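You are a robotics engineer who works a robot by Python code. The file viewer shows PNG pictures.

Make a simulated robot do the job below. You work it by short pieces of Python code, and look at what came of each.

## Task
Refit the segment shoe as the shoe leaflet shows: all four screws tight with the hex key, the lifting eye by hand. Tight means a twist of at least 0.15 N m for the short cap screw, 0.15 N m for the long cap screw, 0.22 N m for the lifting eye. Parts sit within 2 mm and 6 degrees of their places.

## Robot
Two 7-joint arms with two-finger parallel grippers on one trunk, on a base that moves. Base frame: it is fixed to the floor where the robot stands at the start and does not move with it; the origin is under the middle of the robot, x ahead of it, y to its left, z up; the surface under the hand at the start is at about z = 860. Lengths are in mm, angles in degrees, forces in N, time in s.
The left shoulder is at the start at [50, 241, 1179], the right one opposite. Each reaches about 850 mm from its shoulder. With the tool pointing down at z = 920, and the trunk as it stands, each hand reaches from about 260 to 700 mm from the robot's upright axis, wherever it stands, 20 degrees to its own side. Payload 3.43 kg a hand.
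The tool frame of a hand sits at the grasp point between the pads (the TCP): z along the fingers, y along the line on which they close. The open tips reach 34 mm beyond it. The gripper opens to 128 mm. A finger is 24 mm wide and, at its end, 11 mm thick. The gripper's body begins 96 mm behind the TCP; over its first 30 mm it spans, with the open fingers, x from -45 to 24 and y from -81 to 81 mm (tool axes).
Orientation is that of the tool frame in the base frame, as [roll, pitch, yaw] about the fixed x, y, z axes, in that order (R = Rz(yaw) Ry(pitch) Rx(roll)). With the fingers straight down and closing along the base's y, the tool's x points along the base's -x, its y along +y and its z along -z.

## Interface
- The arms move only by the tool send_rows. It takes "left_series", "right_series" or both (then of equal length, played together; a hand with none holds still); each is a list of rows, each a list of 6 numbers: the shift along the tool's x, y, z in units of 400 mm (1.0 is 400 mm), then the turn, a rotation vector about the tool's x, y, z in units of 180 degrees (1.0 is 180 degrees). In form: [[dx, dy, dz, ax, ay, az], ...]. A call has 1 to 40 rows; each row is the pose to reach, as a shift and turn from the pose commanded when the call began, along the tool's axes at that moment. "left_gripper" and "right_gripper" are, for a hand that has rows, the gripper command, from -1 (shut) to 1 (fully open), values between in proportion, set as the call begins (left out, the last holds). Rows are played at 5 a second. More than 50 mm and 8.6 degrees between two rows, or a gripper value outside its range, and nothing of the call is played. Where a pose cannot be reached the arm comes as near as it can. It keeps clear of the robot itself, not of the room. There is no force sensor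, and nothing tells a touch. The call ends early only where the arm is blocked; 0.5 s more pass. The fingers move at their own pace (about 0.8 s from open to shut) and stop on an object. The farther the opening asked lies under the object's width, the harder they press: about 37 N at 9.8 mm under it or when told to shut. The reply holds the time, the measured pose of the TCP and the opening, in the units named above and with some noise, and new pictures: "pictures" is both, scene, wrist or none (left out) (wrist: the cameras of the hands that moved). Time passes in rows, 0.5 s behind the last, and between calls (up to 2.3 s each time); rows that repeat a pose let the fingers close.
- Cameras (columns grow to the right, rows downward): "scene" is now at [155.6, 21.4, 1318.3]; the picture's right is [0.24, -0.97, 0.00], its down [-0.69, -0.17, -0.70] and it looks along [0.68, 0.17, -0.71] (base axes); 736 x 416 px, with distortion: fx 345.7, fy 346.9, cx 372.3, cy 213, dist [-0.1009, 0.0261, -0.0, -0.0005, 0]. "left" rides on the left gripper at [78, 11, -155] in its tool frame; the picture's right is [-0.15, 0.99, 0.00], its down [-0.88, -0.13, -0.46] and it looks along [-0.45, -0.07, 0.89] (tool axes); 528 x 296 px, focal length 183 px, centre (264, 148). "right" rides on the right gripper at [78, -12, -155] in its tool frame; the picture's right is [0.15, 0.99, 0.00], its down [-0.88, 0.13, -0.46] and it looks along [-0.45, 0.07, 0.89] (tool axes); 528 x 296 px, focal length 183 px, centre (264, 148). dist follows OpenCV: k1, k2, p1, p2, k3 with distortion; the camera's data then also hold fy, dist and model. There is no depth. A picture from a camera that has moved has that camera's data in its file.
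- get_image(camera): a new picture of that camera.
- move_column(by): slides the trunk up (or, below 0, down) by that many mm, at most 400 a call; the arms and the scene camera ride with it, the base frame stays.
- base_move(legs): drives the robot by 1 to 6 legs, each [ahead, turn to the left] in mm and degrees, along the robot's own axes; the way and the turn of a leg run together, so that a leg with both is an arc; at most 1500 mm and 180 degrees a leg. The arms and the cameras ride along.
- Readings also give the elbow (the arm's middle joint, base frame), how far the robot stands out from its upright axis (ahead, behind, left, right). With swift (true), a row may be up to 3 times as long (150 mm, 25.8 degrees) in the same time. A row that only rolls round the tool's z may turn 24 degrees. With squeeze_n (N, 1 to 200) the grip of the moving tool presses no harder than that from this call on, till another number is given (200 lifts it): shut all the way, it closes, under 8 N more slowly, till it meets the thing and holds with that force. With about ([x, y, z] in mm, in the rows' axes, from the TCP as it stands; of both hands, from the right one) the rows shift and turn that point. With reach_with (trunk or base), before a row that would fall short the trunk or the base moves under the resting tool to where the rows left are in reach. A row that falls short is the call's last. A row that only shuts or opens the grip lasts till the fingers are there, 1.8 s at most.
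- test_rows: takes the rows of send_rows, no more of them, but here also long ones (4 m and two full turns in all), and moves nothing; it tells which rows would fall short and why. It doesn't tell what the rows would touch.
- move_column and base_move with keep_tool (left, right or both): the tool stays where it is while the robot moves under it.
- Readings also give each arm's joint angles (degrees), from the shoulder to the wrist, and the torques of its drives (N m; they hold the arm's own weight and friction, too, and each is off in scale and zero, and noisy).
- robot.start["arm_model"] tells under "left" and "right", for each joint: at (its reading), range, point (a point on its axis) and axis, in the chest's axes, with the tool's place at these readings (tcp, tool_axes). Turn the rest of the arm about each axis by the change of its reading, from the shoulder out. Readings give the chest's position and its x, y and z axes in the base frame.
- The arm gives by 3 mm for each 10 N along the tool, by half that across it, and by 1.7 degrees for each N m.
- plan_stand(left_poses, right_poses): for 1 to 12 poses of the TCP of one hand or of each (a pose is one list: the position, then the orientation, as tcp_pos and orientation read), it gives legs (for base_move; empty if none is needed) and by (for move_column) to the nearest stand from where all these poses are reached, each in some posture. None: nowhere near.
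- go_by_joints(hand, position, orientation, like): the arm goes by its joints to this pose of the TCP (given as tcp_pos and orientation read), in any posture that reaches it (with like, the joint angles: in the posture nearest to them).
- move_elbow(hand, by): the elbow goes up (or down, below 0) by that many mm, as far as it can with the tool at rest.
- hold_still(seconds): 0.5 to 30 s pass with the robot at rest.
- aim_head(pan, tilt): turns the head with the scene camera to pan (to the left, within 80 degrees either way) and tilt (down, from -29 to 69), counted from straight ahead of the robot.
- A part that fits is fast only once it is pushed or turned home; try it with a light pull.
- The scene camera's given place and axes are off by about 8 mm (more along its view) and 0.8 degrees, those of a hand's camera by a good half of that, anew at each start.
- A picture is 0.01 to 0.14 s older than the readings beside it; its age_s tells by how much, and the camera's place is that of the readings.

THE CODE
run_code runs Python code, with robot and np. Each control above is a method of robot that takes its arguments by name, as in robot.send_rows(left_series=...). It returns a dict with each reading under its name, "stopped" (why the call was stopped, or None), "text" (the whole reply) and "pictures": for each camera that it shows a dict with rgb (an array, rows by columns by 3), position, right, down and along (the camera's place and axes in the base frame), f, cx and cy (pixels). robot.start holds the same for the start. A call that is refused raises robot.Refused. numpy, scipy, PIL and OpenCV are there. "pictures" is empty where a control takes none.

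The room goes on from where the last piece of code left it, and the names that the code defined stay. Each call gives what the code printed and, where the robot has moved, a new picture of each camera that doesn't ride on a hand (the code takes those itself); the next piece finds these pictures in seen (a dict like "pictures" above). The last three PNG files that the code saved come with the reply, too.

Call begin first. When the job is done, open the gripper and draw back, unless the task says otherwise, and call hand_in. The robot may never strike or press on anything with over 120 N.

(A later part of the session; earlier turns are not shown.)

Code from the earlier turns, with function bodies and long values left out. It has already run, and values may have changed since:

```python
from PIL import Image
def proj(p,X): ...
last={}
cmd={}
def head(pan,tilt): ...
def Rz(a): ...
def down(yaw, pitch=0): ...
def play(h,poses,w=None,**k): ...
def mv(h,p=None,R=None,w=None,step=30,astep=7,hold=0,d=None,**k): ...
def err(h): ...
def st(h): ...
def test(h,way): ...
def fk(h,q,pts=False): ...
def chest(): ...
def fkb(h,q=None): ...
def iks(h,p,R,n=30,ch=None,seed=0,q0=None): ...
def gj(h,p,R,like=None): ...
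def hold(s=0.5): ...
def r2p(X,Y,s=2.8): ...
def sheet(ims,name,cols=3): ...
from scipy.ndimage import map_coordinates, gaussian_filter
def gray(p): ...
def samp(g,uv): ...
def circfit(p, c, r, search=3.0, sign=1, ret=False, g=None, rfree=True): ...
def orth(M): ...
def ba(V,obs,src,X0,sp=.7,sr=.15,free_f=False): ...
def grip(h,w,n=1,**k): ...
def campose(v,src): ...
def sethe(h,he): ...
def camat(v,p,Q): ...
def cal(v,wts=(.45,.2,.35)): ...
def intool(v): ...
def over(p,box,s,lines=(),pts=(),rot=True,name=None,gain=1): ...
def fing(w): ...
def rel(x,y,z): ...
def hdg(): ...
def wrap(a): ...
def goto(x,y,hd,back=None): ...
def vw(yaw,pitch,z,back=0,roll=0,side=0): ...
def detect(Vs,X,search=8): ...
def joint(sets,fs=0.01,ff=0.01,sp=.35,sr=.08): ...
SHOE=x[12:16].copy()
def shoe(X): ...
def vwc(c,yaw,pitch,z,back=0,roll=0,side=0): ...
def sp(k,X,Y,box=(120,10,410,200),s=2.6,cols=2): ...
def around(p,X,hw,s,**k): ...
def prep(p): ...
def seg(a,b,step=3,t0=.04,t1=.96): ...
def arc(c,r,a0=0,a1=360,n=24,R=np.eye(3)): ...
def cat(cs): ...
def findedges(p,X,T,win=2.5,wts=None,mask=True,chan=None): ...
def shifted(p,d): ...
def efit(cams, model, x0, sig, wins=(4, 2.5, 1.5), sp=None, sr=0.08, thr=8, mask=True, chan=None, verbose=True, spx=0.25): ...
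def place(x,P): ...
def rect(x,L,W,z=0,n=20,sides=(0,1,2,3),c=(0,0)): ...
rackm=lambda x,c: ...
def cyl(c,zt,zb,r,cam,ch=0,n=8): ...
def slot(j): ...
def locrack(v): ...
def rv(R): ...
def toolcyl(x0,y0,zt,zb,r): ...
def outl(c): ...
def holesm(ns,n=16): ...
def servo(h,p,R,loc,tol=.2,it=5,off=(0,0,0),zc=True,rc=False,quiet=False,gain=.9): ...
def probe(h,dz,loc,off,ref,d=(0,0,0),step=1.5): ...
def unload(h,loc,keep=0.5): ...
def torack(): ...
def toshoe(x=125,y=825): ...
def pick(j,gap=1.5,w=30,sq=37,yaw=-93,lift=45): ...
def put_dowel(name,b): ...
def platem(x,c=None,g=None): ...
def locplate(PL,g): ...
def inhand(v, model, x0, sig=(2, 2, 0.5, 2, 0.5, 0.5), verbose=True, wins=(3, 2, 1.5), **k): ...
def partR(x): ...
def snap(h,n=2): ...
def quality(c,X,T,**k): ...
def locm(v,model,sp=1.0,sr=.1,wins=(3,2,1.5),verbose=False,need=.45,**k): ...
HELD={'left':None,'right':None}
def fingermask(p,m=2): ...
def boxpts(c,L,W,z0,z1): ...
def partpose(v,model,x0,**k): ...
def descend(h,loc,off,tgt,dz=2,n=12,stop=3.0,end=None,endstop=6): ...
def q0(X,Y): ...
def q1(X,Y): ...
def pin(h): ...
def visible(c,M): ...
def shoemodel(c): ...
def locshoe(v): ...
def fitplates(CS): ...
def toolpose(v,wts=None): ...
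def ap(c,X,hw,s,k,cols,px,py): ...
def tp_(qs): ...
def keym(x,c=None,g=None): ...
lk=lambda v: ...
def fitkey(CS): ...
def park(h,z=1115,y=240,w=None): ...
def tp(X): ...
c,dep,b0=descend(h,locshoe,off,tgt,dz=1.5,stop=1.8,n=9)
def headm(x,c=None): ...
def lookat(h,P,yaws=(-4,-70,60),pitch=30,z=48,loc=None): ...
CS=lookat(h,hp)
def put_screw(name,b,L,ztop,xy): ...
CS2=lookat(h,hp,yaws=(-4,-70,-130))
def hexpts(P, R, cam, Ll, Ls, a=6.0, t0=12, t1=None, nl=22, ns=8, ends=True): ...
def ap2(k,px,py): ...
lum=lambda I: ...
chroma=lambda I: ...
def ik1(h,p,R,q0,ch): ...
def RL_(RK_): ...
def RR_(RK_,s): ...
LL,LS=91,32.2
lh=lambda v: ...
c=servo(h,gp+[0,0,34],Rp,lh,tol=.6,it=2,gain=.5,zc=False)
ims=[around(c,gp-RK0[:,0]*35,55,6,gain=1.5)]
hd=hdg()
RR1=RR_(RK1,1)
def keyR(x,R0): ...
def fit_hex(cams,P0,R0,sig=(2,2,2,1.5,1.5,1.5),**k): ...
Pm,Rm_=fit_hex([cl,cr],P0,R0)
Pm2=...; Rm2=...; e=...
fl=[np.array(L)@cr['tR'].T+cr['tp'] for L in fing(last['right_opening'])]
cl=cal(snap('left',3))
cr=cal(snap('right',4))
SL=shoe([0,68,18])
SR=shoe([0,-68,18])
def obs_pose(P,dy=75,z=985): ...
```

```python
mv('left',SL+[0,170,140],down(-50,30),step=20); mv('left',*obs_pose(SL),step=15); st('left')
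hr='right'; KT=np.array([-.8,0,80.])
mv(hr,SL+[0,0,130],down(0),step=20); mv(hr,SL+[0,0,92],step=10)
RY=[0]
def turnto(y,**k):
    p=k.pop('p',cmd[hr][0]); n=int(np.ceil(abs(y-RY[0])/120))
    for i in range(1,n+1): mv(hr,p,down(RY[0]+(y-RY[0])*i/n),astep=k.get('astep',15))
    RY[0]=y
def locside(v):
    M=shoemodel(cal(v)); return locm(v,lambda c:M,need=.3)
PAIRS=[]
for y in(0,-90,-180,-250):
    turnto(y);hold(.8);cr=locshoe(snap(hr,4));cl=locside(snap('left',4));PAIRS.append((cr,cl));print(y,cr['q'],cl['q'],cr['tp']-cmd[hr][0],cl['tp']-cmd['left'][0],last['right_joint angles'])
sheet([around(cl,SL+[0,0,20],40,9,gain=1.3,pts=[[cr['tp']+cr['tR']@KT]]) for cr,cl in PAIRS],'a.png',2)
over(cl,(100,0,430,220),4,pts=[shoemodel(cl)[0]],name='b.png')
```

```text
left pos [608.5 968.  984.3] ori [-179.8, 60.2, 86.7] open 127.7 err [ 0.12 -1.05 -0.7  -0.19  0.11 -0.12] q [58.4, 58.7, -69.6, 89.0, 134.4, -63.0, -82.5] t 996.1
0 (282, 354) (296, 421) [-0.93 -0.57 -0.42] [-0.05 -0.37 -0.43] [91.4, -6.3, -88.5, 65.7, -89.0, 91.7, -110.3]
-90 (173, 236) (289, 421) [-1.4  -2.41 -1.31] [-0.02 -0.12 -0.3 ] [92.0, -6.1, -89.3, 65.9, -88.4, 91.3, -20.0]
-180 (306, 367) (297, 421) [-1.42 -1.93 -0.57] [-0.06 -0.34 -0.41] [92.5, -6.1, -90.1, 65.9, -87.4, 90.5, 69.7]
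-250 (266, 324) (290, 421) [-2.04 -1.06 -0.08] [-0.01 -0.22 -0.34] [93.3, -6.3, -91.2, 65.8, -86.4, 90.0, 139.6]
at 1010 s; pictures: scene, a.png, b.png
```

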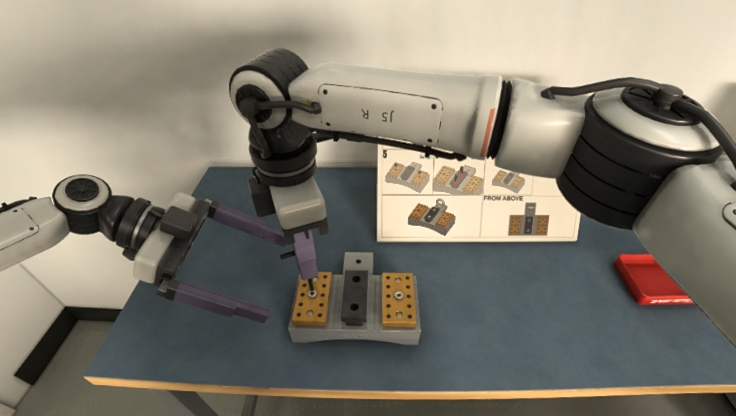

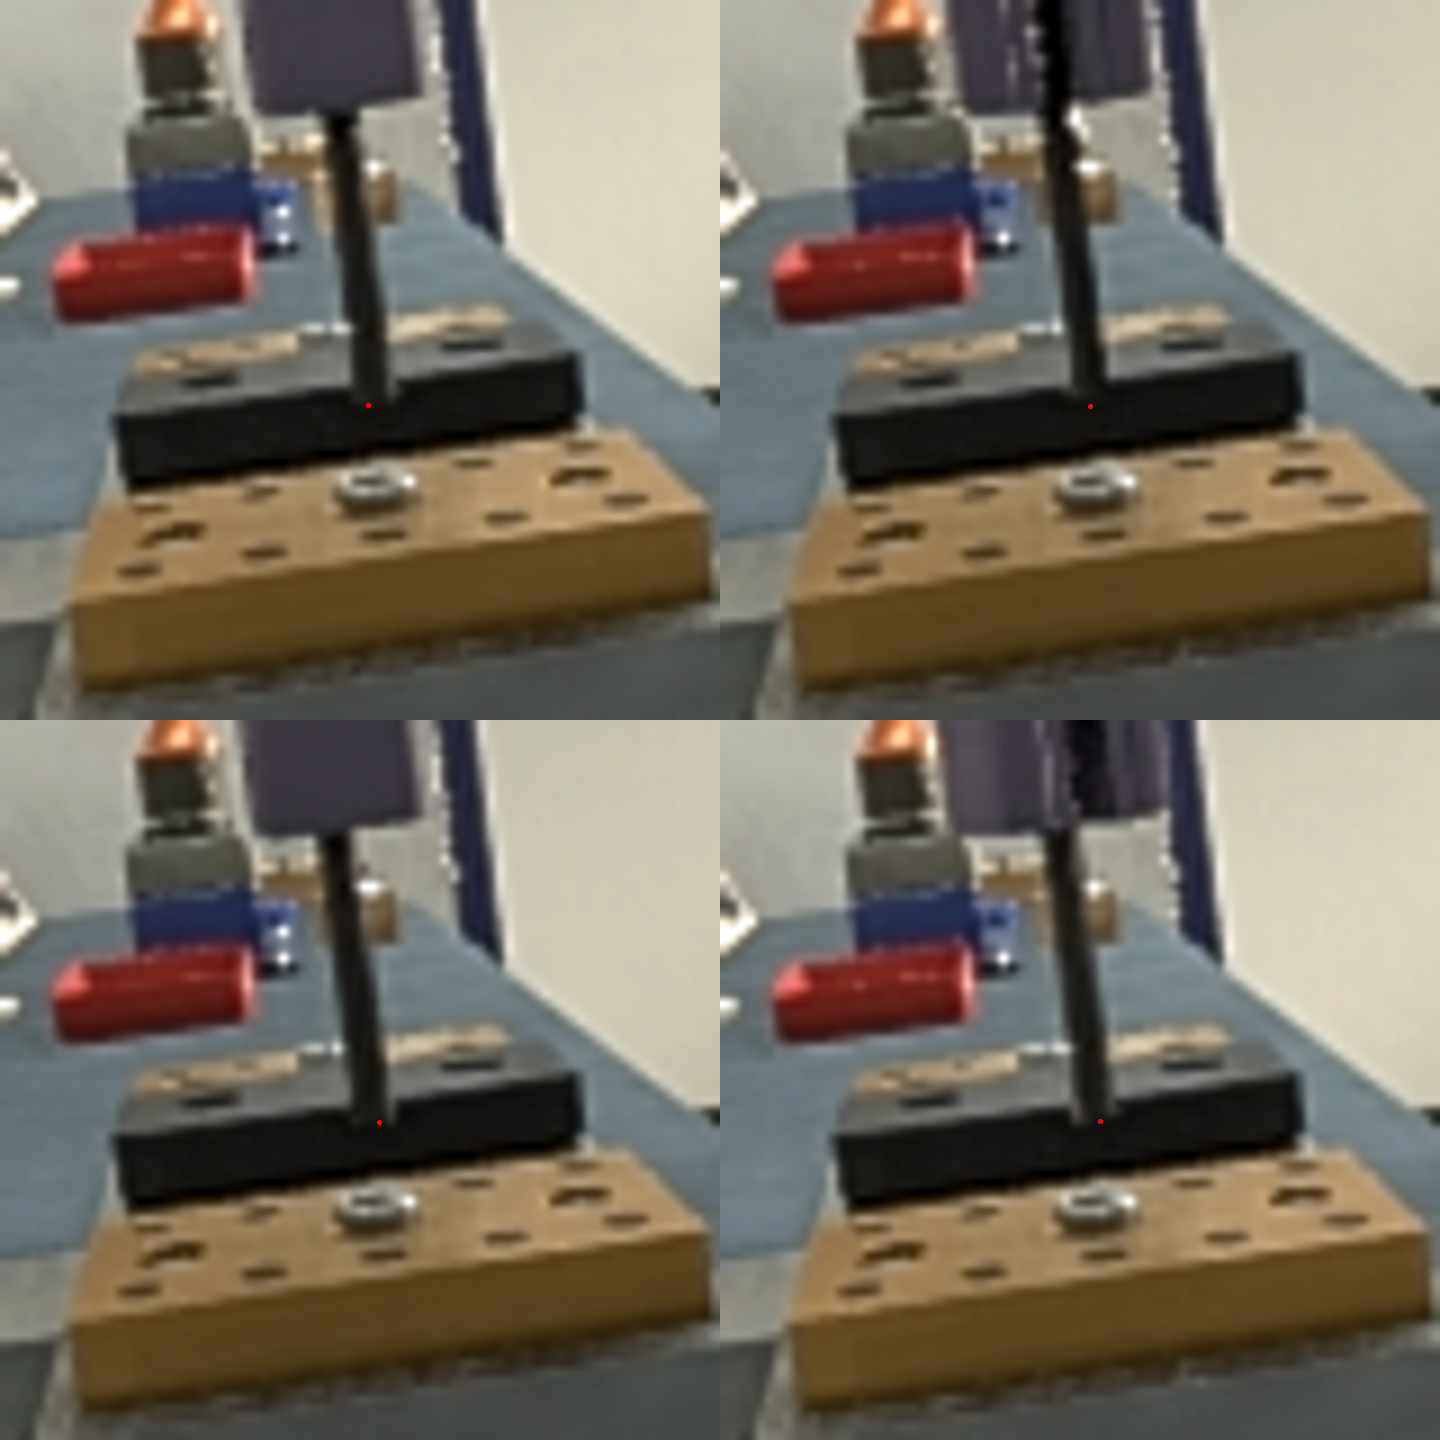

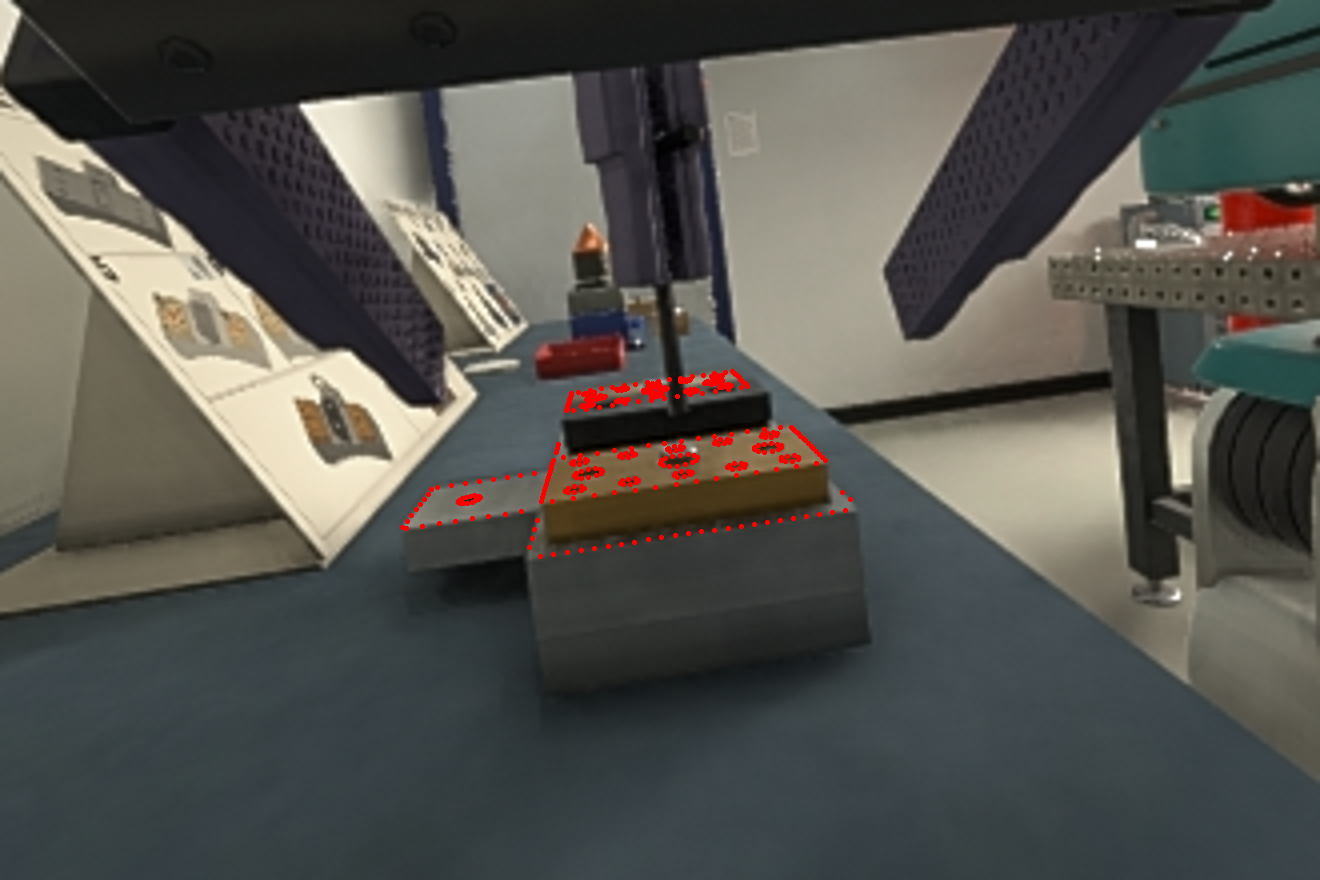

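```python
PAIRS2=[]
mv(hr,SL+[8,0,112])
for y in(-250,-180,-90,0,45):
    turnto(y);hold(.8);cr=locshoe(snap(hr,4));cl=locside(snap('left',4));PAIRS2.append((cr,cl))
def shaft(cr,cam,x,z0=38,n=14):
    # x: tip x,y,z in the right tool frame, lean dx/dz, dy/dz (deg)
    d=np.array([np.radians(x[3]),np.radians(x[4]),1.]);tip=np.array(x[:3]);o=cr['tR'].T@(cam['position']-cr['tp'])-tip
    Vx=np.array([[3.464*np.cos(t),3.464*np.sin(t),0] for t in np.radians(np.arange(0,360,60))]);side=np.cross(d,o);side/=np.linalg.norm(side);k=Vx@side
    cs=[seg(tip+v-d*(x[2]-z0),tip+v-d*2,n,0,1) for v in(Vx[k.argmax()],Vx[k.argmin()])]
    nr=o.copy();nr[2]=0;nr/=np.linalg.norm(nr);e=tip+nr*2.6
    cs.append(seg(e-side*1.2,e+side*1.2,5,0,1));X,T=cat(cs);return X@cr['tR'].T+cr['tp'],T@cr['tR'].T
def fit_tip(prs,x0,sig=(2,2,2,1.5,1.5)):
    cams=[]
    for cr,cl in prs: c=dict(cl);c['cr']=cr;cams.append(c)
    return efit(cams,lambda x,c:shaft(c['cr'],c,x),x0,sig,wins=(2,1.5,1.2),thr=10)[0]
xt=fit_tip(PAIRS2,[0,0,79,0,0]); xt1=fit_tip(PAIRS,xt)
for pr_ in PAIRS2: fit_tip([pr_],xt,sig=(2,2,2,0,0))
sheet([around(cl,cr['tp']+cr['tR']@[0,0,60],28,9,gain=1.3,pts=[shaft(cr,cl,xt)[0]]) for cr,cl in PAIRS2],'a.png',3)
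```

```text
fit [ 0.27 -0.22 78.57  0.19 -0.33] sd [0.14 0.14 0.09 0.35 0.31] n 165 rms px 0.33
fit [-0.01 -0.14 79.33 -0.38 -0.22] sd [0.13 0.16 0.1  0.34 0.37] n 128 rms px 0.32
fit [ 2.02  0.64 79.38  0.19 -0.33] sd [1.74 0.83 0.33] n 33 rms px 0.32
fit [ 0.37  2.03 79.05  0.19 -0.33] sd [0.21 1.93 0.32] n 33 rms px 0.35
fit [-2.07 -0.43 78.19  0.19 -0.33] sd [1.91 0.2  0.32] n 33 rms px 0.26
fit [ 0.4  -2.55 78.73  0.19 -0.33] sd [0.21 1.93 0.32] n 33 rms px 0.34
fit [ 2.25 -1.68 78.9   0.19 -0.33] sd [1.47 1.24 0.31] n 33 rms px 0.29
at 1020 s; pictures: scene, a.png
```

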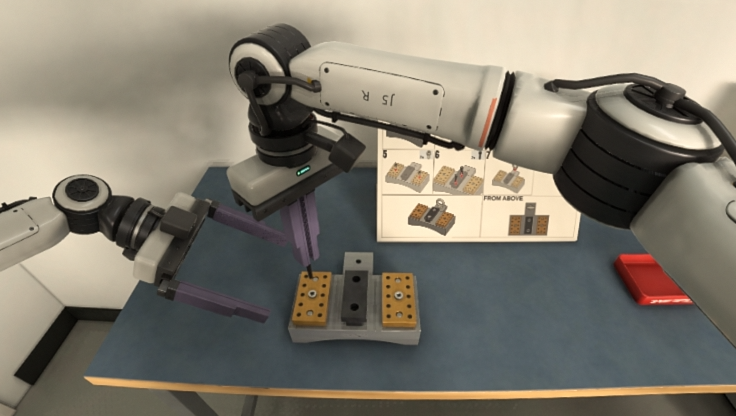

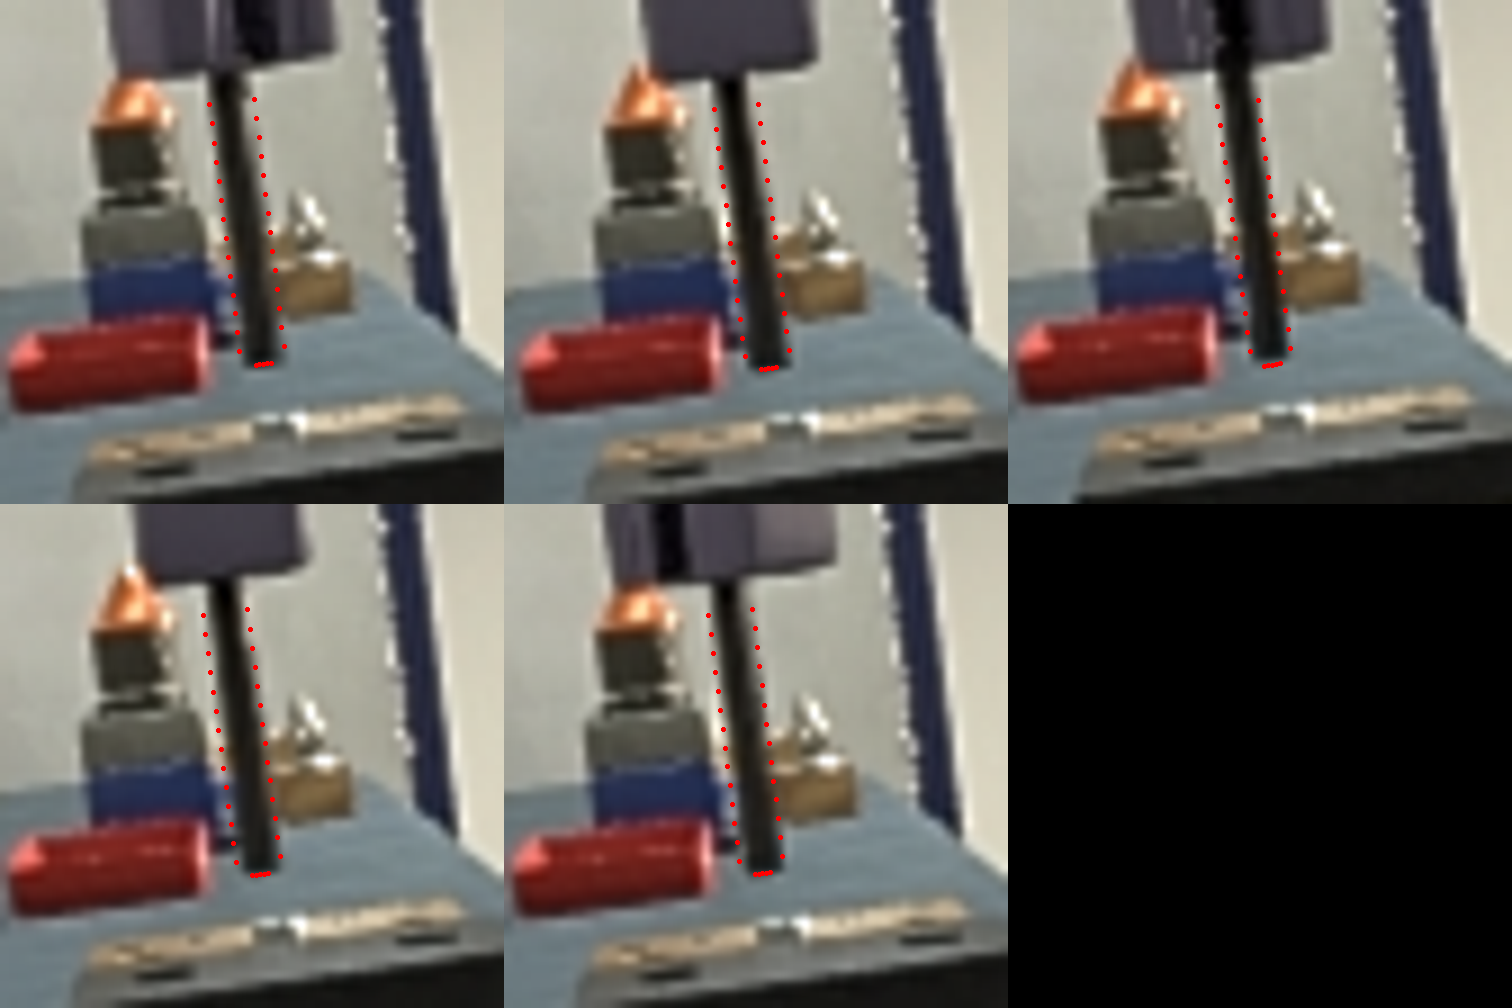

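```python
KT=np.array([.25,-.2,78.9])
def hexo(c,a,phi,n=5):
    V_=[np.array(c)+a/np.sqrt(3)*np.array([np.cos(t),np.sin(t),0]) for t in np.radians(phi+np.arange(0,420,60))]
    return cat([seg(V_[i],V_[i+1],n,.15,.85) for i in range(6)])
def rectify(c,P,hw=8,res=.05):
    ax=np.arange(-hw,hw,res);XX,YY=np.meshgrid(-ax,-ax,indexing='ij')
    Q=np.stack([XX.ravel()+P[0],YY.ravel()+P[1],np.full(XX.size,P[2])],1);uv=proj(c,Q)
    return np.stack([map_coordinates(s_,[uv[:,1],uv[:,0]],order=3,prefilter=False) for s_ in prep(c)],-1).reshape(*XX.shape,3)
def harm(I,res=.05,r0=2.6,r1=4.2):
    g=np.minimum(I@[.3,.5,.2],np.percentile(I@[.3,.5,.2],70));n=g.shape[0];ax=-(np.arange(n)*res-n*res/2);XX,YY=np.meshgrid(ax,ax,indexing='ij');r=np.hypot(XX,YY);t=np.arctan2(YY,XX);m=(r>r0)&(r<r1)
    z=-((g[m]-g[m].mean())*np.exp(6j*t[m])).mean();return round(np.degrees(np.angle(z))/6,1),round(abs(z),2)
def fithead(cs,P,show=None):
    x,_=efit(cs,lambda x,c:cat([arc(x[:3],x[3],n=24),arc(x[:3]-[0,0,.5],x[4],n=24)]),[*P,3.3,6.4],[1,1,1.5,.4,.2],wins=(1.5,1.2),verbose=False)
    Is=[rectify(c,x[:3]) for c in cs];print('head in shoe',Rz(-SHOE[3])@(x[:3]-SHOE[:3]),x[3:],'corner angle',[harm(I) for I in Is+[np.median(Is,0)]])
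    return x[:3],[Image.fromarray(np.clip(I*(show or 1),0,255).astype('uint8')) for I in Is+[np.median(Is,0)]]
HL,i1=fithead(CS,SL);HR,i2=fithead(CS2,SR);sheet(i1+i2,'a.png',4)
```

```text
head in shoe [-0.13 67.98 18.12] [3.21 6.35] corner angle [(np.float64(4.5), np.float64(2.75)), (np.float64(-26.1), np.float64(1.27)), (np.float64(-9.3), np.float64(1.47)), (np.float64(1.9), np.float64(1.53))]
head in shoe [  0.14 -67.94  18.12] [3.2  6.37] corner angle [(np.float64(9.6), np.float64(2.66)), (np.float64(24.5), np.float64(0.83)), (np.float64(8.3), np.float64(1.66)), (np.float64(9.1), np.float64(2.59))]
at 1020 s; pictures: a.png
```

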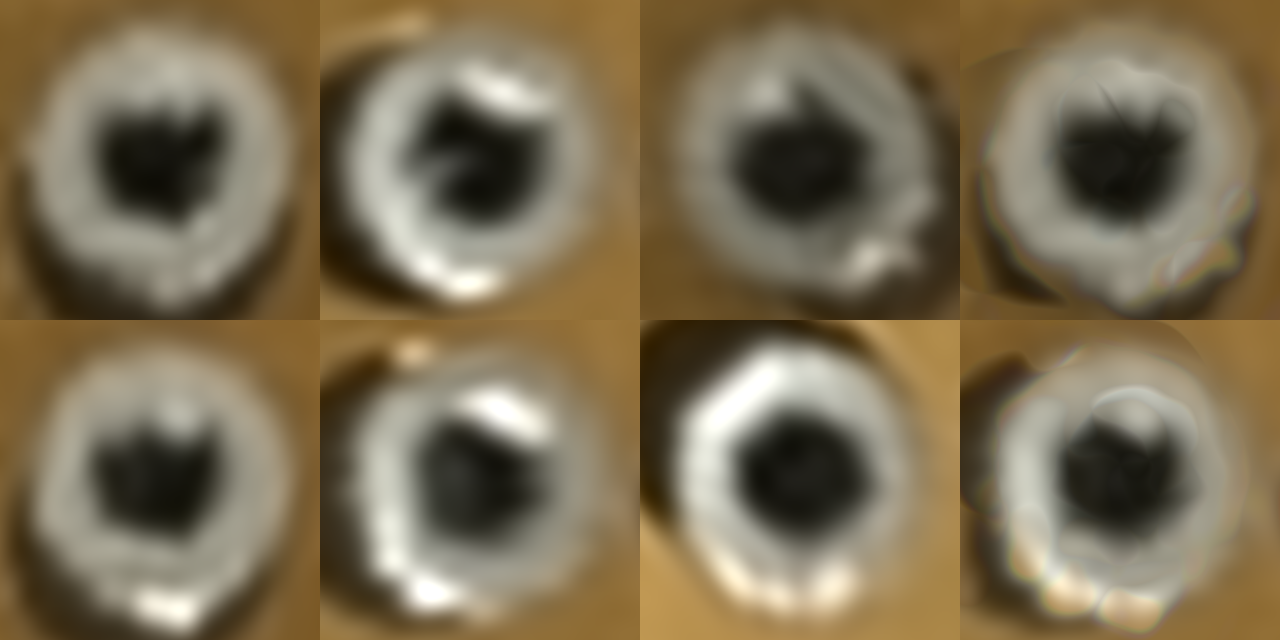

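```python
def side(P=None,s=9,hw=22,gain=1.3):
    cl=locside(snap('left',3)); return around(cl,P if P is not None else SL,hw,s,gain=gain),cl
tgt=shoe([0,68,18.1])
turnto(3,p=tgt+[0,0,KT[2]+12]); mv(hr,tgt+[1,1,KT[2]+4],step=4)
c=servo(hr,tgt+[0,0,3],down(3),locshoe,off=KT,tol=.6,it=3,gain=.7)
c=servo(hr,tgt+[0,0,1.5],down(3),locshoe,off=KT,tol=.35,it=8,gain=.45)
ims=[side(tgt+[0,0,5])[0]];b0=(c['tp']-cmd[hr][0])[2]
for i in range(5):
    c=probe(hr,-1.3,locshoe,KT,tgt);ims.append(side(tgt+[0,0,5])[0])
    if (c['tp']-cmd[hr][0])[2]-b0>2: break
sheet(ims,'a.png',3)
```

```text
Traceback (most recent call last):
  File "code85", line 5, in <module>
    turnto(3,p=tgt+[0,0,KT[2]+12]); mv(hr,tgt+[1,1,KT[2]+4],step=4)
    ~~~~~~^^^^^^^^^^^^^^^^^^^^^^^^
  File "code82", line 8, in turnto
    for i in range(1,n+1): mv(hr,p,down(RY[0]+(y-RY[0])*i/n),astep=k.get('astep',15))
                           ~~^^^^^^^^^^^^^^^^^^^^^^^^^^^^^^^^^^^^^^^^^^^^^^^^^^^^^^^^
  File "code8", line 39, in mv
    return play(h,poses,w,**k)
  File "code8", line 28, in play
    r=upd(robot.send_rows(**a,**k))
          ~~~~~~~~~~~~~~~^^^^^^^^^
Refused: row 1 steps farther than a row can; nothing moved
at 1020 s; pictures: scene
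```

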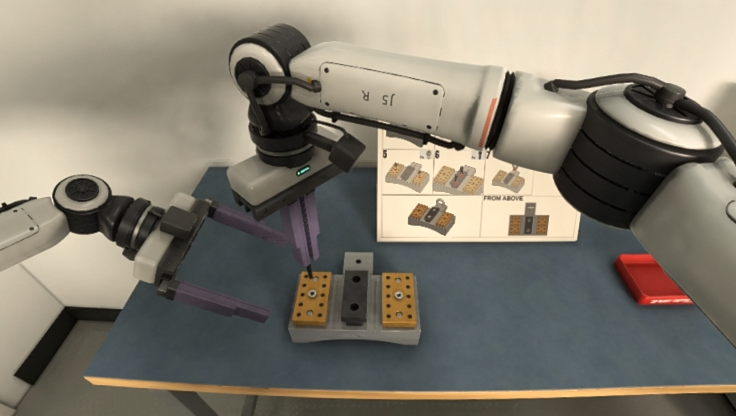

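```python
turnto(3); mv(hr,tgt+[0,0,KT[2]+12],step=10); mv(hr,tgt+[1,1,KT[2]+4],step=4)
c=servo(hr,tgt+[0,0,3],down(3),locshoe,off=KT,tol=.6,it=3,gain=.7)
c=servo(hr,tgt+[0,0,1.5],down(3),locshoe,off=KT,tol=.35,it=8,gain=.45)
ims=[side(tgt+[0,0,5])[0]];b0=(c['tp']-cmd[hr][0])[2]
for i in range(5):
    c=probe(hr,-1.3,locshoe,KT,tgt);ims.append(side(tgt+[0,0,5])[0])
    if (c['tp']-cmd[hr][0])[2]-b0>2: break
sheet(ims,'a.png',3)
```

```text
servo e [ 0.97  0.1  -1.  ] rot [-0.08 -0.2  -0.24] true-cmd [-1.45 -1.   -0.  ]
  servo e [-0.13  0.15  0.27] rot [-0.09 -0.19 -0.24] true-cmd [-1.05 -1.12 -0.58]
  servo e [-0.08  0.15 -1.32] rot [-0.08 -0.19 -0.23] true-cmd [-1.09 -1.11 -0.48]
  servo e [-0.19  0.2  -1.28] rot [-0.1  -0.22 -0.23] true-cmd [-0.9  -1.25  0.08]
  servo e [-0.08  0.15 -0.34] rot [-0.1  -0.22 -0.25] true-cmd [-0.93 -1.3  -0.29]
  tip-ref [ 0.06 -0.11  0.73] true-cmd [-0.99 -1.24 -0.1 ] meas-cmd [-1.35 -0.9  -0.19] rot [0.09 0.19 0.24] open 5.2 tq [13.22, 0.58, 6.45, 0.36]
  tip-ref [ 0.28 -0.12 -0.83] true-cmd [-0.86 -1.27 -0.36] meas-cmd [-1.85 -0.   -0.19] rot [0.11 0.13 0.21] open 5.2 tq [13.14, -0.25, 6.68, 0.68]
  tip-ref [ 0.24 -0.13 -1.98] true-cmd [-0.83 -1.29 -0.21] meas-cmd [-1.35 -1.3   0.51] rot [0.11 0.18 0.24] open 5.2 tq [12.94, 0.38, 6.61, 0.5]
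  tip-ref [ 0.27 -0.12 -3.11] true-cmd [-0.81 -1.24 -0.04] meas-cmd [-1.15 -1.9   1.11] rot [0.08 0.18 0.23] open 5.2 tq [13.53, -0.02, 6.48, 0.72]
  tip-ref [ 0.23 -0.14 -4.19] true-cmd [-0.85 -1.34  0.18] meas-cmd [-0.85 -2.2   1.11] rot [0.14 0.17 0.25] open 5.2 tq [13.04, 0.58, 6.25, 0.34]
at 1031 s; pictures: scene, a.png
```

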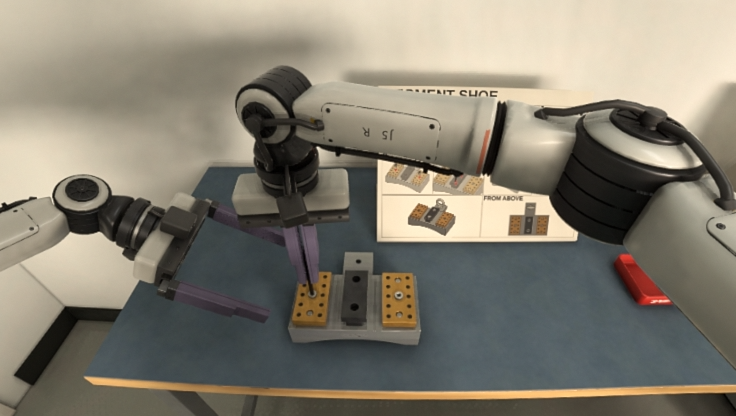

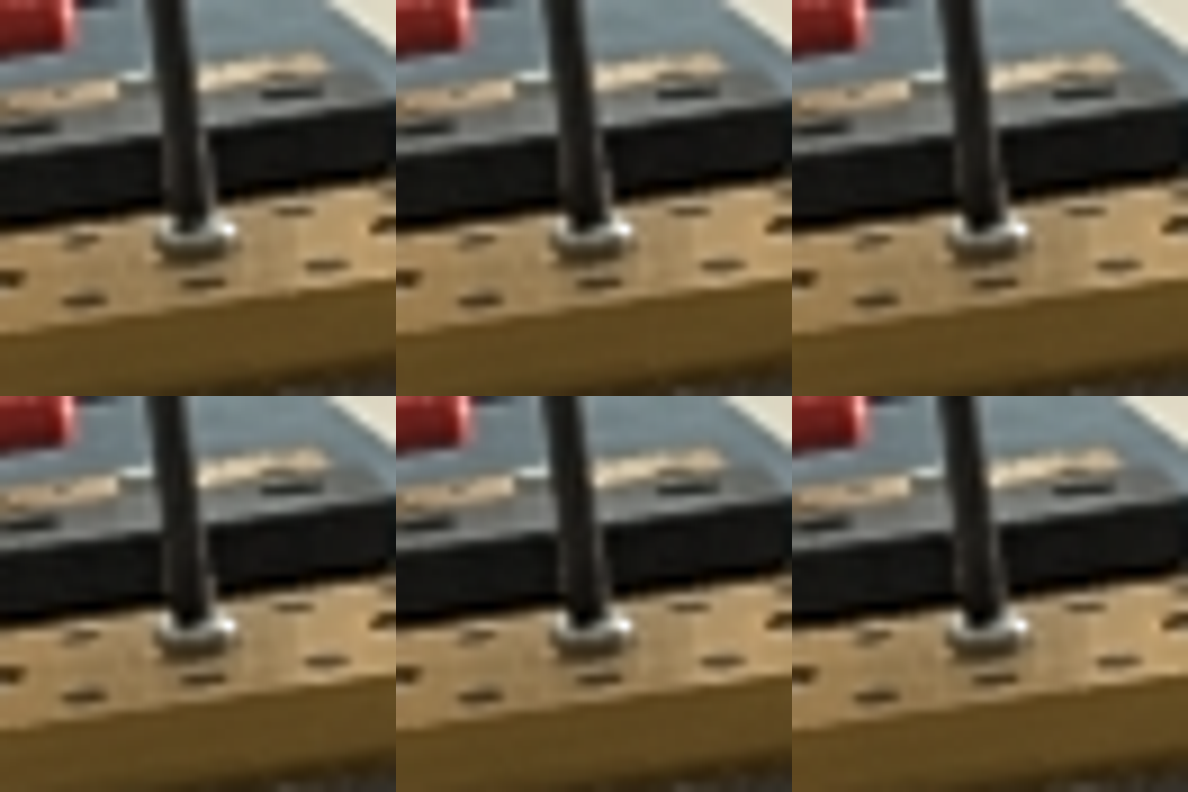

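```python
for i in range(4):
    c=probe(hr,-1.0,locshoe,KT,tgt)
    if (c['tp']-cmd[hr][0])[2]-b0>1.6: break
def t7(h=hr,n=4):
    a=[]
    for i in range(n):
        hold(.5);a.append(last[h+'_joint torques'][6])
    return float(np.mean(a))
def state(tgt,n=2):
    tq=t7(n=n);c=locshoe(snap(hr));tip=c['tp']+c['tR']@KT-tgt;lag=rv(c['tR']@cmd[hr][1].T)
    print('yaw %5.0f q7 %6.1f tq7 %5.2f tip'%(RY[0],last['right_joint angles'][6],tq),tip,'true-cmd',c['tp']-cmd[hr][0],'rot',lag,'open',last['right_opening']);return tq,tip,c
ims=[]
state(tgt)
for k in range(6):
    turnto(RY[0]-30,astep=7.5);tq,tip,c=state(tgt);ims.append(side(tgt+[0,0,5])[0])
    if abs(tq)>.3: break
sheet(ims,'a.png',3)
```

```text
tip-ref [ 0.21 -0.12 -4.45] true-cmd [-0.9  -1.31  0.92] meas-cmd [-0.95 -2.1   1.71] rot [0.14 0.15 0.26] open 5.2 tq [12.47, 0.87, 6.21, 0.74]
  tip-ref [ 0.28 -0.13 -4.58] true-cmd [-0.86 -1.29  1.79] meas-cmd [-0.95 -2.1   2.71] rot [0.11 0.13 0.24] open 5.2 tq [11.54, 0.06, 5.46, 0.4]
yaw     3 q7 -113.6 tq7 -0.08 tip [ 0.23 -0.14 -4.65] true-cmd [-0.91 -1.28  1.72] rot [0.1  0.13 0.26] open 5.2
yaw   -27 q7  -83.6 tq7 -0.06 tip [ 0.52 -0.38 -5.28] true-cmd [-0.59 -1.49  1.09] rot [-0.03  0.1   0.09] open 5.2
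yaw   -57 q7  -53.3 tq7 -0.04 tip [ 0.61 -0.49 -5.44] true-cmd [-0.99 -1.69  0.93] rot [-0.09 -0.25  0.14] open 5.2
yaw   -87 q7  -23.5 tq7 -0.02 tip [ 0.02 -0.36 -5.75] true-cmd [-1.35 -1.76  0.62] rot [-0.05 -0.02  0.18] open 5.2
yaw  -117 q7    6.4 tq7 -0.00 tip [ 0.34 -0.25 -5.5 ] true-cmd [-1.07 -1.93  0.87] rot [0.11 0.06 0.03] open 5.2
yaw  -147 q7   36.6 tq7 -0.08 tip [ 0.37 -0.19 -4.75] true-cmd [-1.09 -2.03  1.61] rot [ 0.23  0.14 -0.07] open 5.2
yaw  -177 q7   66.8 tq7 -0.04 tip [ 0.11 -0.37 -5.34] true-cmd [-1.81 -1.93  1.03] rot [ 0.09 -0.1   0.11] open 5.2
at 1048 s; pictures: scene, a.png
```

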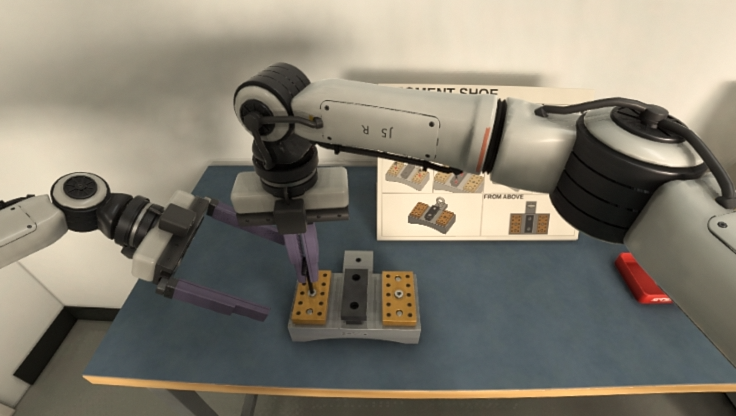

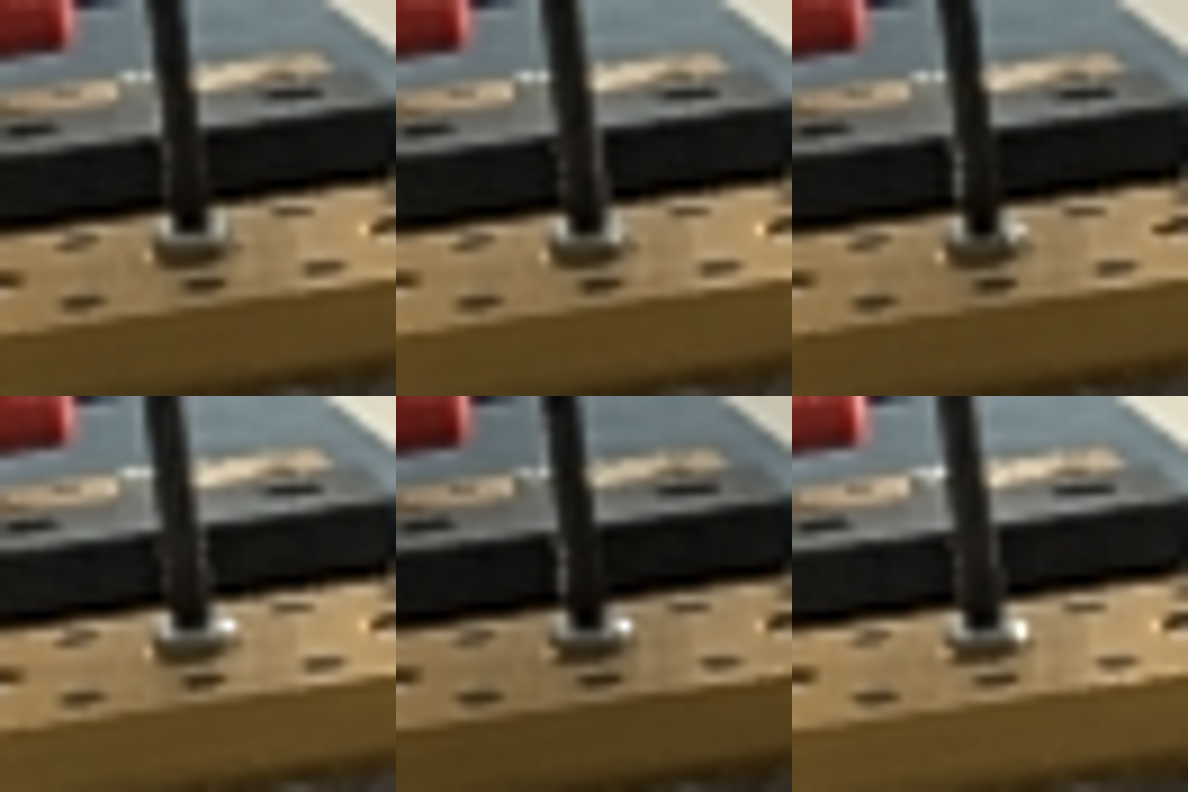

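```python
def twist(tgt,yend=-265,stop=.10,pitch=1.25,step=10):
    tqs=[]
    while RY[0]>yend+.1:
        dy=min(step,RY[0]-yend);RY[0]-=dy
        mv(hr,cmd[hr][0]-[0,0,pitch*dy/360],down(RY[0]),astep=8)
        tq=last['right_joint torques'][6];tqs.append(tq)
        if tq>stop-.04+.0:
            tq=t7(n=3)
            if tq>stop-.04: print('torque',np.round(tqs,2).tolist());state(tgt);return True
    print('torque',np.round(tqs,2).tolist());return state(tgt) and False
def pullout(tgt,dz=9):
    mv(hr,d=[0,0,dz],step=2);hold(.5)
def reinsert(tgt,zhead,y):
    # zhead: the head's top relative to tgt
    turnto(y);T=tgt+[0,0,zhead]
    c=servo(hr,T+[0,0,1.5],down(y),locshoe,off=KT,tol=.35,it=8,gain=.5,quiet=True)
    print(' hover',c['tp']+c['tR']@KT-T,'true-cmd',c['tp']-cmd[hr][0]);b0=(c['tp']-cmd[hr][0])[2]
    for i in range(9):
        mv(hr,d=[0,0,-1.3],step=1.3);hold(.5);c=locshoe(snap(hr));tip=c['tp']+c['tR']@KT-T;f=(c['tp']-cmd[hr][0])[2]-b0
        if f>1.6: break
    print(' seated',tip,'push %.1f'%f);return tip[2],f
done=twist(tgt)
zh=-1.25*268/360
if not done:
    pullout(tgt);im,cl=side(tgt+[0,0,2],s=14,hw=18);im.save('a.png')
    d,f=reinsert(tgt,zh,35)
```

```text
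torque [-0.05, -0.01, 0.02, -0.01, -0.01, -0.01, -0.05, 0.02, -0.02]
yaw  -265 q7  154.4 tq7 -0.03 tip [ 0.13 -0.2  -5.33] true-cmd [-1.79 -1.26  1.35] rot [ 0.06 -0.1   0.39] open 5.2
 hover [0.24 0.12 1.9 ] true-cmd [-0.92 -1.49 -0.59]
 seated [ 0.38 -0.05 -4.71] push 2.5
at 1074 s; pictures: scene, a.png
```

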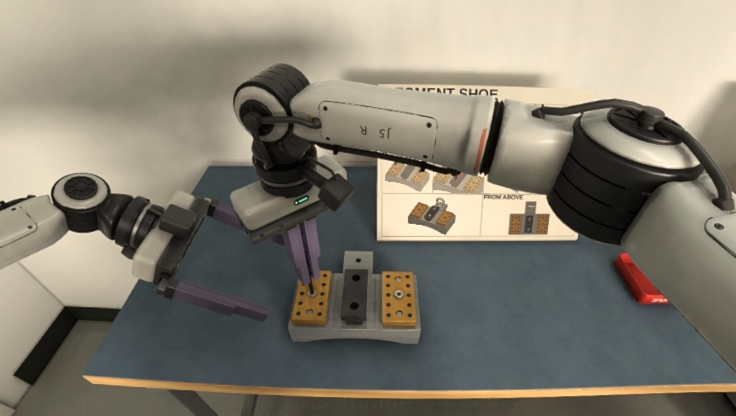

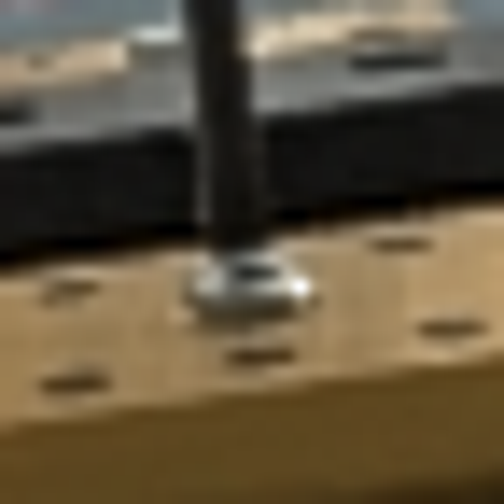

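```python
ims=[]
for s_ in range(3):
    y0=RY[0];done=twist(tgt);zh-=1.25*(y0-RY[0])/360;print('head expected at',18.1+zh)
    if done: break
    pullout(tgt);ims.append(side(tgt+[0,0,0],s=14,hw=18)[0])
    d,f=reinsert(tgt,zh,35)
    if d>-3.5: print('not seated');break
ims.append(side(tgt+[0,0,0],s=14,hw=18)[0]);sheet(ims,'a.png',3)
```

```text
torque [0.01, -0.02, -0.04, 0.11, 0.01, 0.02, 0.05, 0.04, 0.04, 0.04, 0.01, -0.02, 0.02, 0.01, 0.01, 0.02, -0.01, -0.04, -0.01, -0.02, 0.03, 0.0, -0.03, 0.04, 0.02, 0.04, -0.02, -0.03, -0.03, 0.05]
yaw  -265 q7  154.7 tq7 -0.02 tip [ 0.18 -0.24 -6.17] true-cmd [-1.68 -1.94  2.42] rot [-0.02  0.05 -0.12] open 5.2
head expected at 16.12777777777778
 hover [0.33 0.09 1.9 ] true-cmd [-0.88 -1.16  0.92]
 seated [ 0.46 -0.2  -4.84] push 2.4
torque [0.01, 0.02, -0.04, -0.03, -0.03, -0.07, -0.01, 0.01, -0.01, -0.03, -0.06, 0.0, -0.02, -0.06, 0.01, 0.03, -0.06, 0.01, -0.06, 0.02, -0.02, -0.01, -0.06, 0.0, 0.01, 0.01, 0.0, 0.0, 0.0, 0.0]
yaw  -265 q7  154.6 tq7 -0.04 tip [ 0.16 -0.2  -7.24] true-cmd [-1.47 -1.37  3.9 ] rot [ 0.06  0.07 -0.01] open 5.2
head expected at 15.086111111111112
 hover [0.33 0.08 1.31] true-cmd [-1.07 -1.54  1.62]
 seated [ 0.38 -0.12 -4.69] push 1.8
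torque [-0.02, -0.05, -0.04, 0.0, -0.07, 0.04, -0.03, -0.02, 0.0, -0.02, -0.08, -0.01, 0.04, 0.03, -0.03, 0.04, -0.04, 0.05, -0.07, 0.01, -0.03, -0.12, -0.03, -0.02, -0.02, -0.01, -0.06, 0.01, 0.01, -0.02]
yaw  -265 q7  154.6 tq7 -0.04 tip [ 0.18 -0.2  -8.45] true-cmd [-1.78 -1.88  3.72] rot [0.06 0.05 0.05] open 5.2
head expected at 14.044444444444444
 hover [-0.67  0.02  1.08] true-cmd [-1.42 -1.08  2.21]
 seated [-0.81  0.06  0.09] push 2.9
not seated
at 1205 s; pictures: scene, a.png
```

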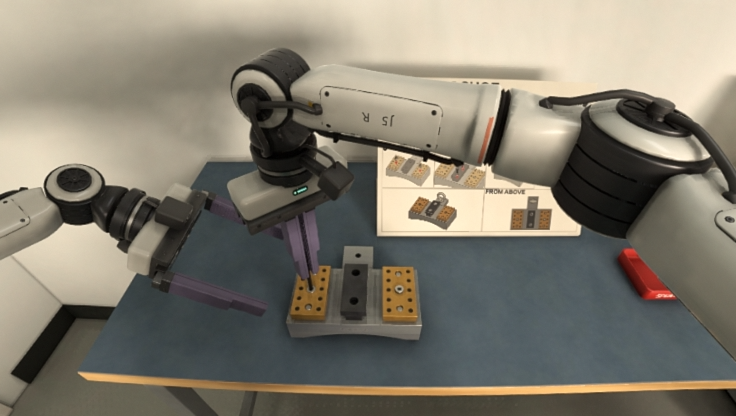

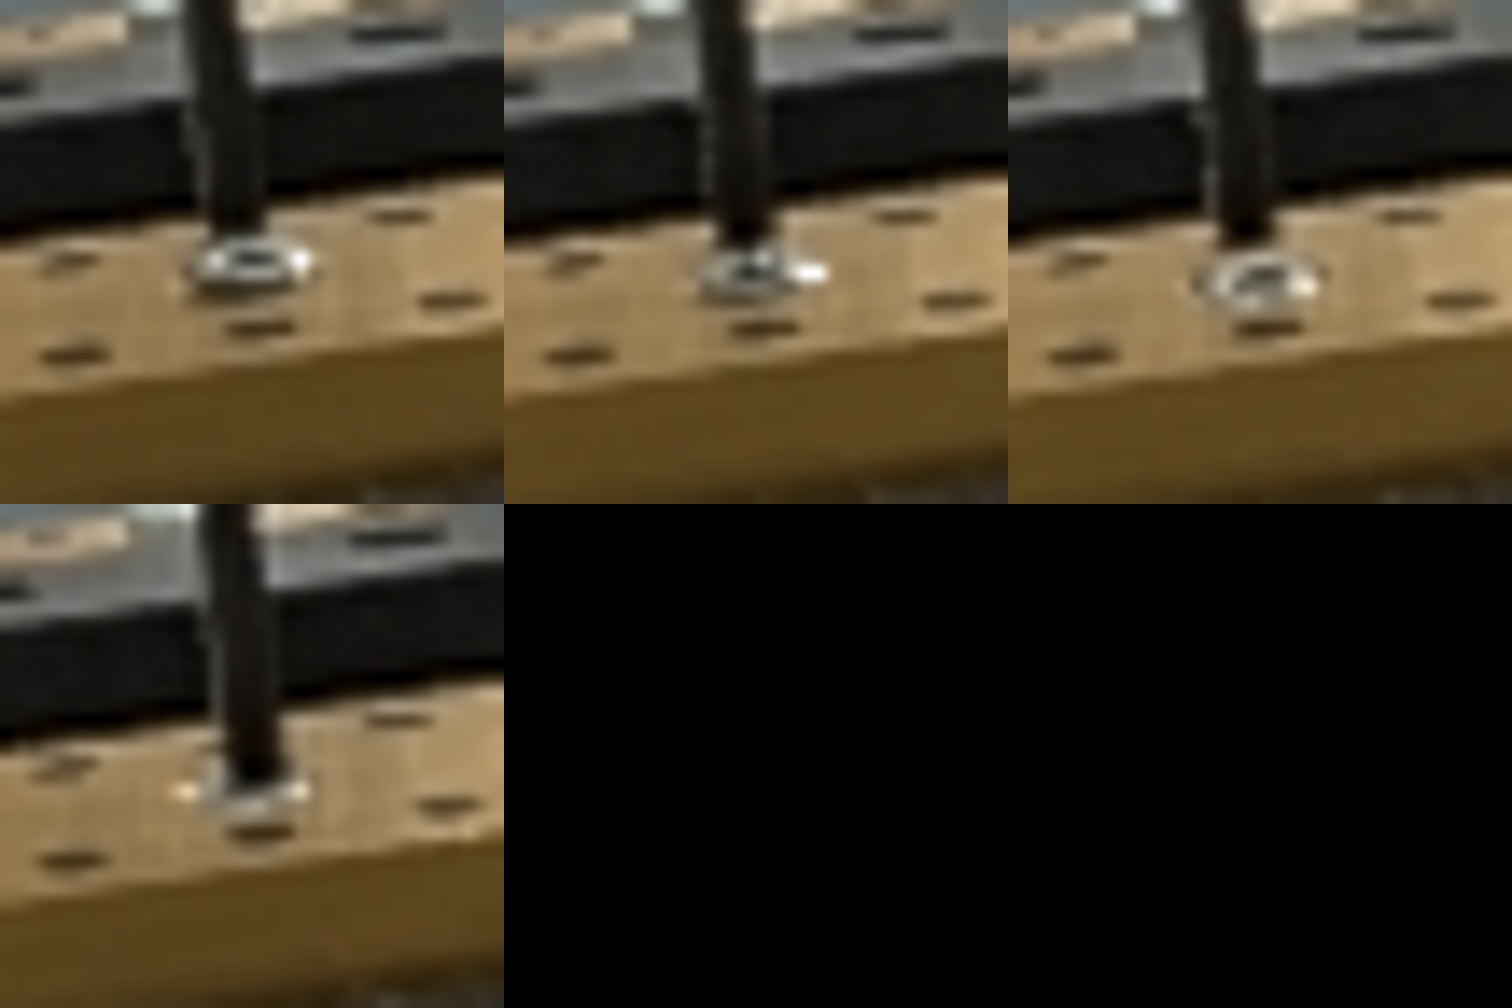

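```python
AIM=np.array([.38,-.1,0])
def reinsert(tgt,zhead,y,tries=4):
    turnto(y);T=tgt+[0,0,zhead]
    for t_ in range(tries):
        c=servo(hr,T+AIM+[0,0,1.5],down(y),locshoe,off=KT,tol=.4,it=8,gain=.5,quiet=True)
        b0=(c['tp']-cmd[hr][0])[2];hv=c['tp']+c['tR']@KT-T
        for i in range(9):
            mv(hr,d=[0,0,-1.3],step=1.3);hold(.5);c=locshoe(snap(hr));tip=c['tp']+c['tR']@KT-T;f=(c['tp']-cmd[hr][0])[2]-b0
            if f>1.6: break
        print(' hover',hv,'-> tip',tip,'push %.1f'%f,'b0 %.1f'%b0)
        if tip[2]<-3.5: break
        if t_<tries-1: mv(hr,d=[0,0,f+1.5-tip[2]],step=2)
    return tip[2],f
mv(hr,d=[0.6,0,4.3],step=2)
d,f=reinsert(tgt,zh,35)
if d<-3.5:
    y0=RY[0];done=twist(tgt,step=7.5);zh-=1.25*(y0-RY[0])/360;print(done,'head expected at',18.1+zh)
print(last['chest position'],last['trunk travel left (down, up)'])
side(tgt+[0,0,0],s=14,hw=18)[0].save('a.png')
```

```text
hover [ 0.24 -0.01  1.16] -> tip [ 0.3  -0.09 -4.7 ] push 1.9 b0 2.6
torque [-0.01, -0.01, -0.09, -0.09, -0.01, -0.07, 0.02, -0.06, 0.0, 0.06, -0.02, -0.04, 0.0, -0.01, 0.01, -0.02, -0.02, -0.05, -0.01, -0.07, -0.05, 0.02, -0.01, -0.01, -0.01, -0.05, -0.12, -0.03, -0.01, -0.02, -0.08, 0.0, -0.03, 0.01, 0.04, 0.09]
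yaw  -235 q7  124.3 tq7 -0.01 tip [ 0.1  -0.24 -9.44] true-cmd [-2.25 -1.33  4.78] rot [ 0.1  -0.06  0.28] open 5.2
True head expected at 13.106944444444444
[132.4, 819.6, 1213.6] [-385.0, 16.0]
at 1237 s; pictures: scene, a.png
```

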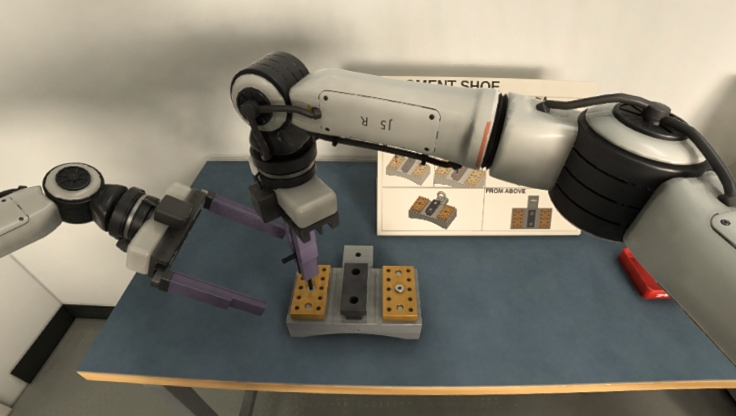

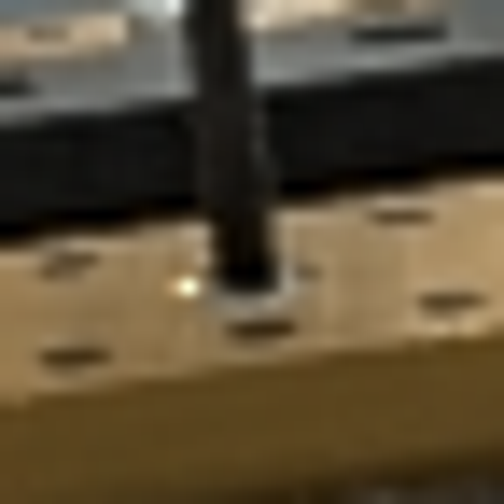

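```python
def creep(yend=-272,step=3,goal=.25,n=4):
    while RY[0]-step>=yend:
        RY[0]-=step;mv(hr,None,down(RY[0]),astep=3);a=last['right_joint torques'][6];tq=t7(n=n)
        print('yaw %.0f first %.2f mean %.3f open %.1f lag %.2f'%(RY[0],a,tq,last['right_opening'],err(hr)[5]))
        if tq>goal: return True
    return False
ok=creep()
```

```text
yaw -238 first 0.05 mean 0.045 open 5.2 lag 0.30
yaw -241 first 0.06 mean 0.040 open 5.2 lag 0.20
yaw -244 first 0.19 mean 0.068 open 5.2 lag 0.30
yaw -247 first 0.14 mean 0.055 open 5.2 lag 0.40
yaw -250 first 0.10 mean 0.068 open 5.2 lag 0.50
yaw -253 first 0.14 mean 0.122 open 5.2 lag 0.40
yaw -256 first 0.16 mean 0.140 open 5.2 lag 0.50
yaw -259 first 0.17 mean 0.145 open 5.2 lag 0.40
yaw -262 first 0.18 mean 0.148 open 5.2 lag 0.40
yaw -265 first 0.22 mean 0.175 open 5.2 lag 0.60
yaw -268 first 0.20 mean 0.177 open 5.3 lag 0.50
yaw -271 first 0.27 mean 0.190 open 5.3 lag 0.50
at 1268 s; pictures: scene
```

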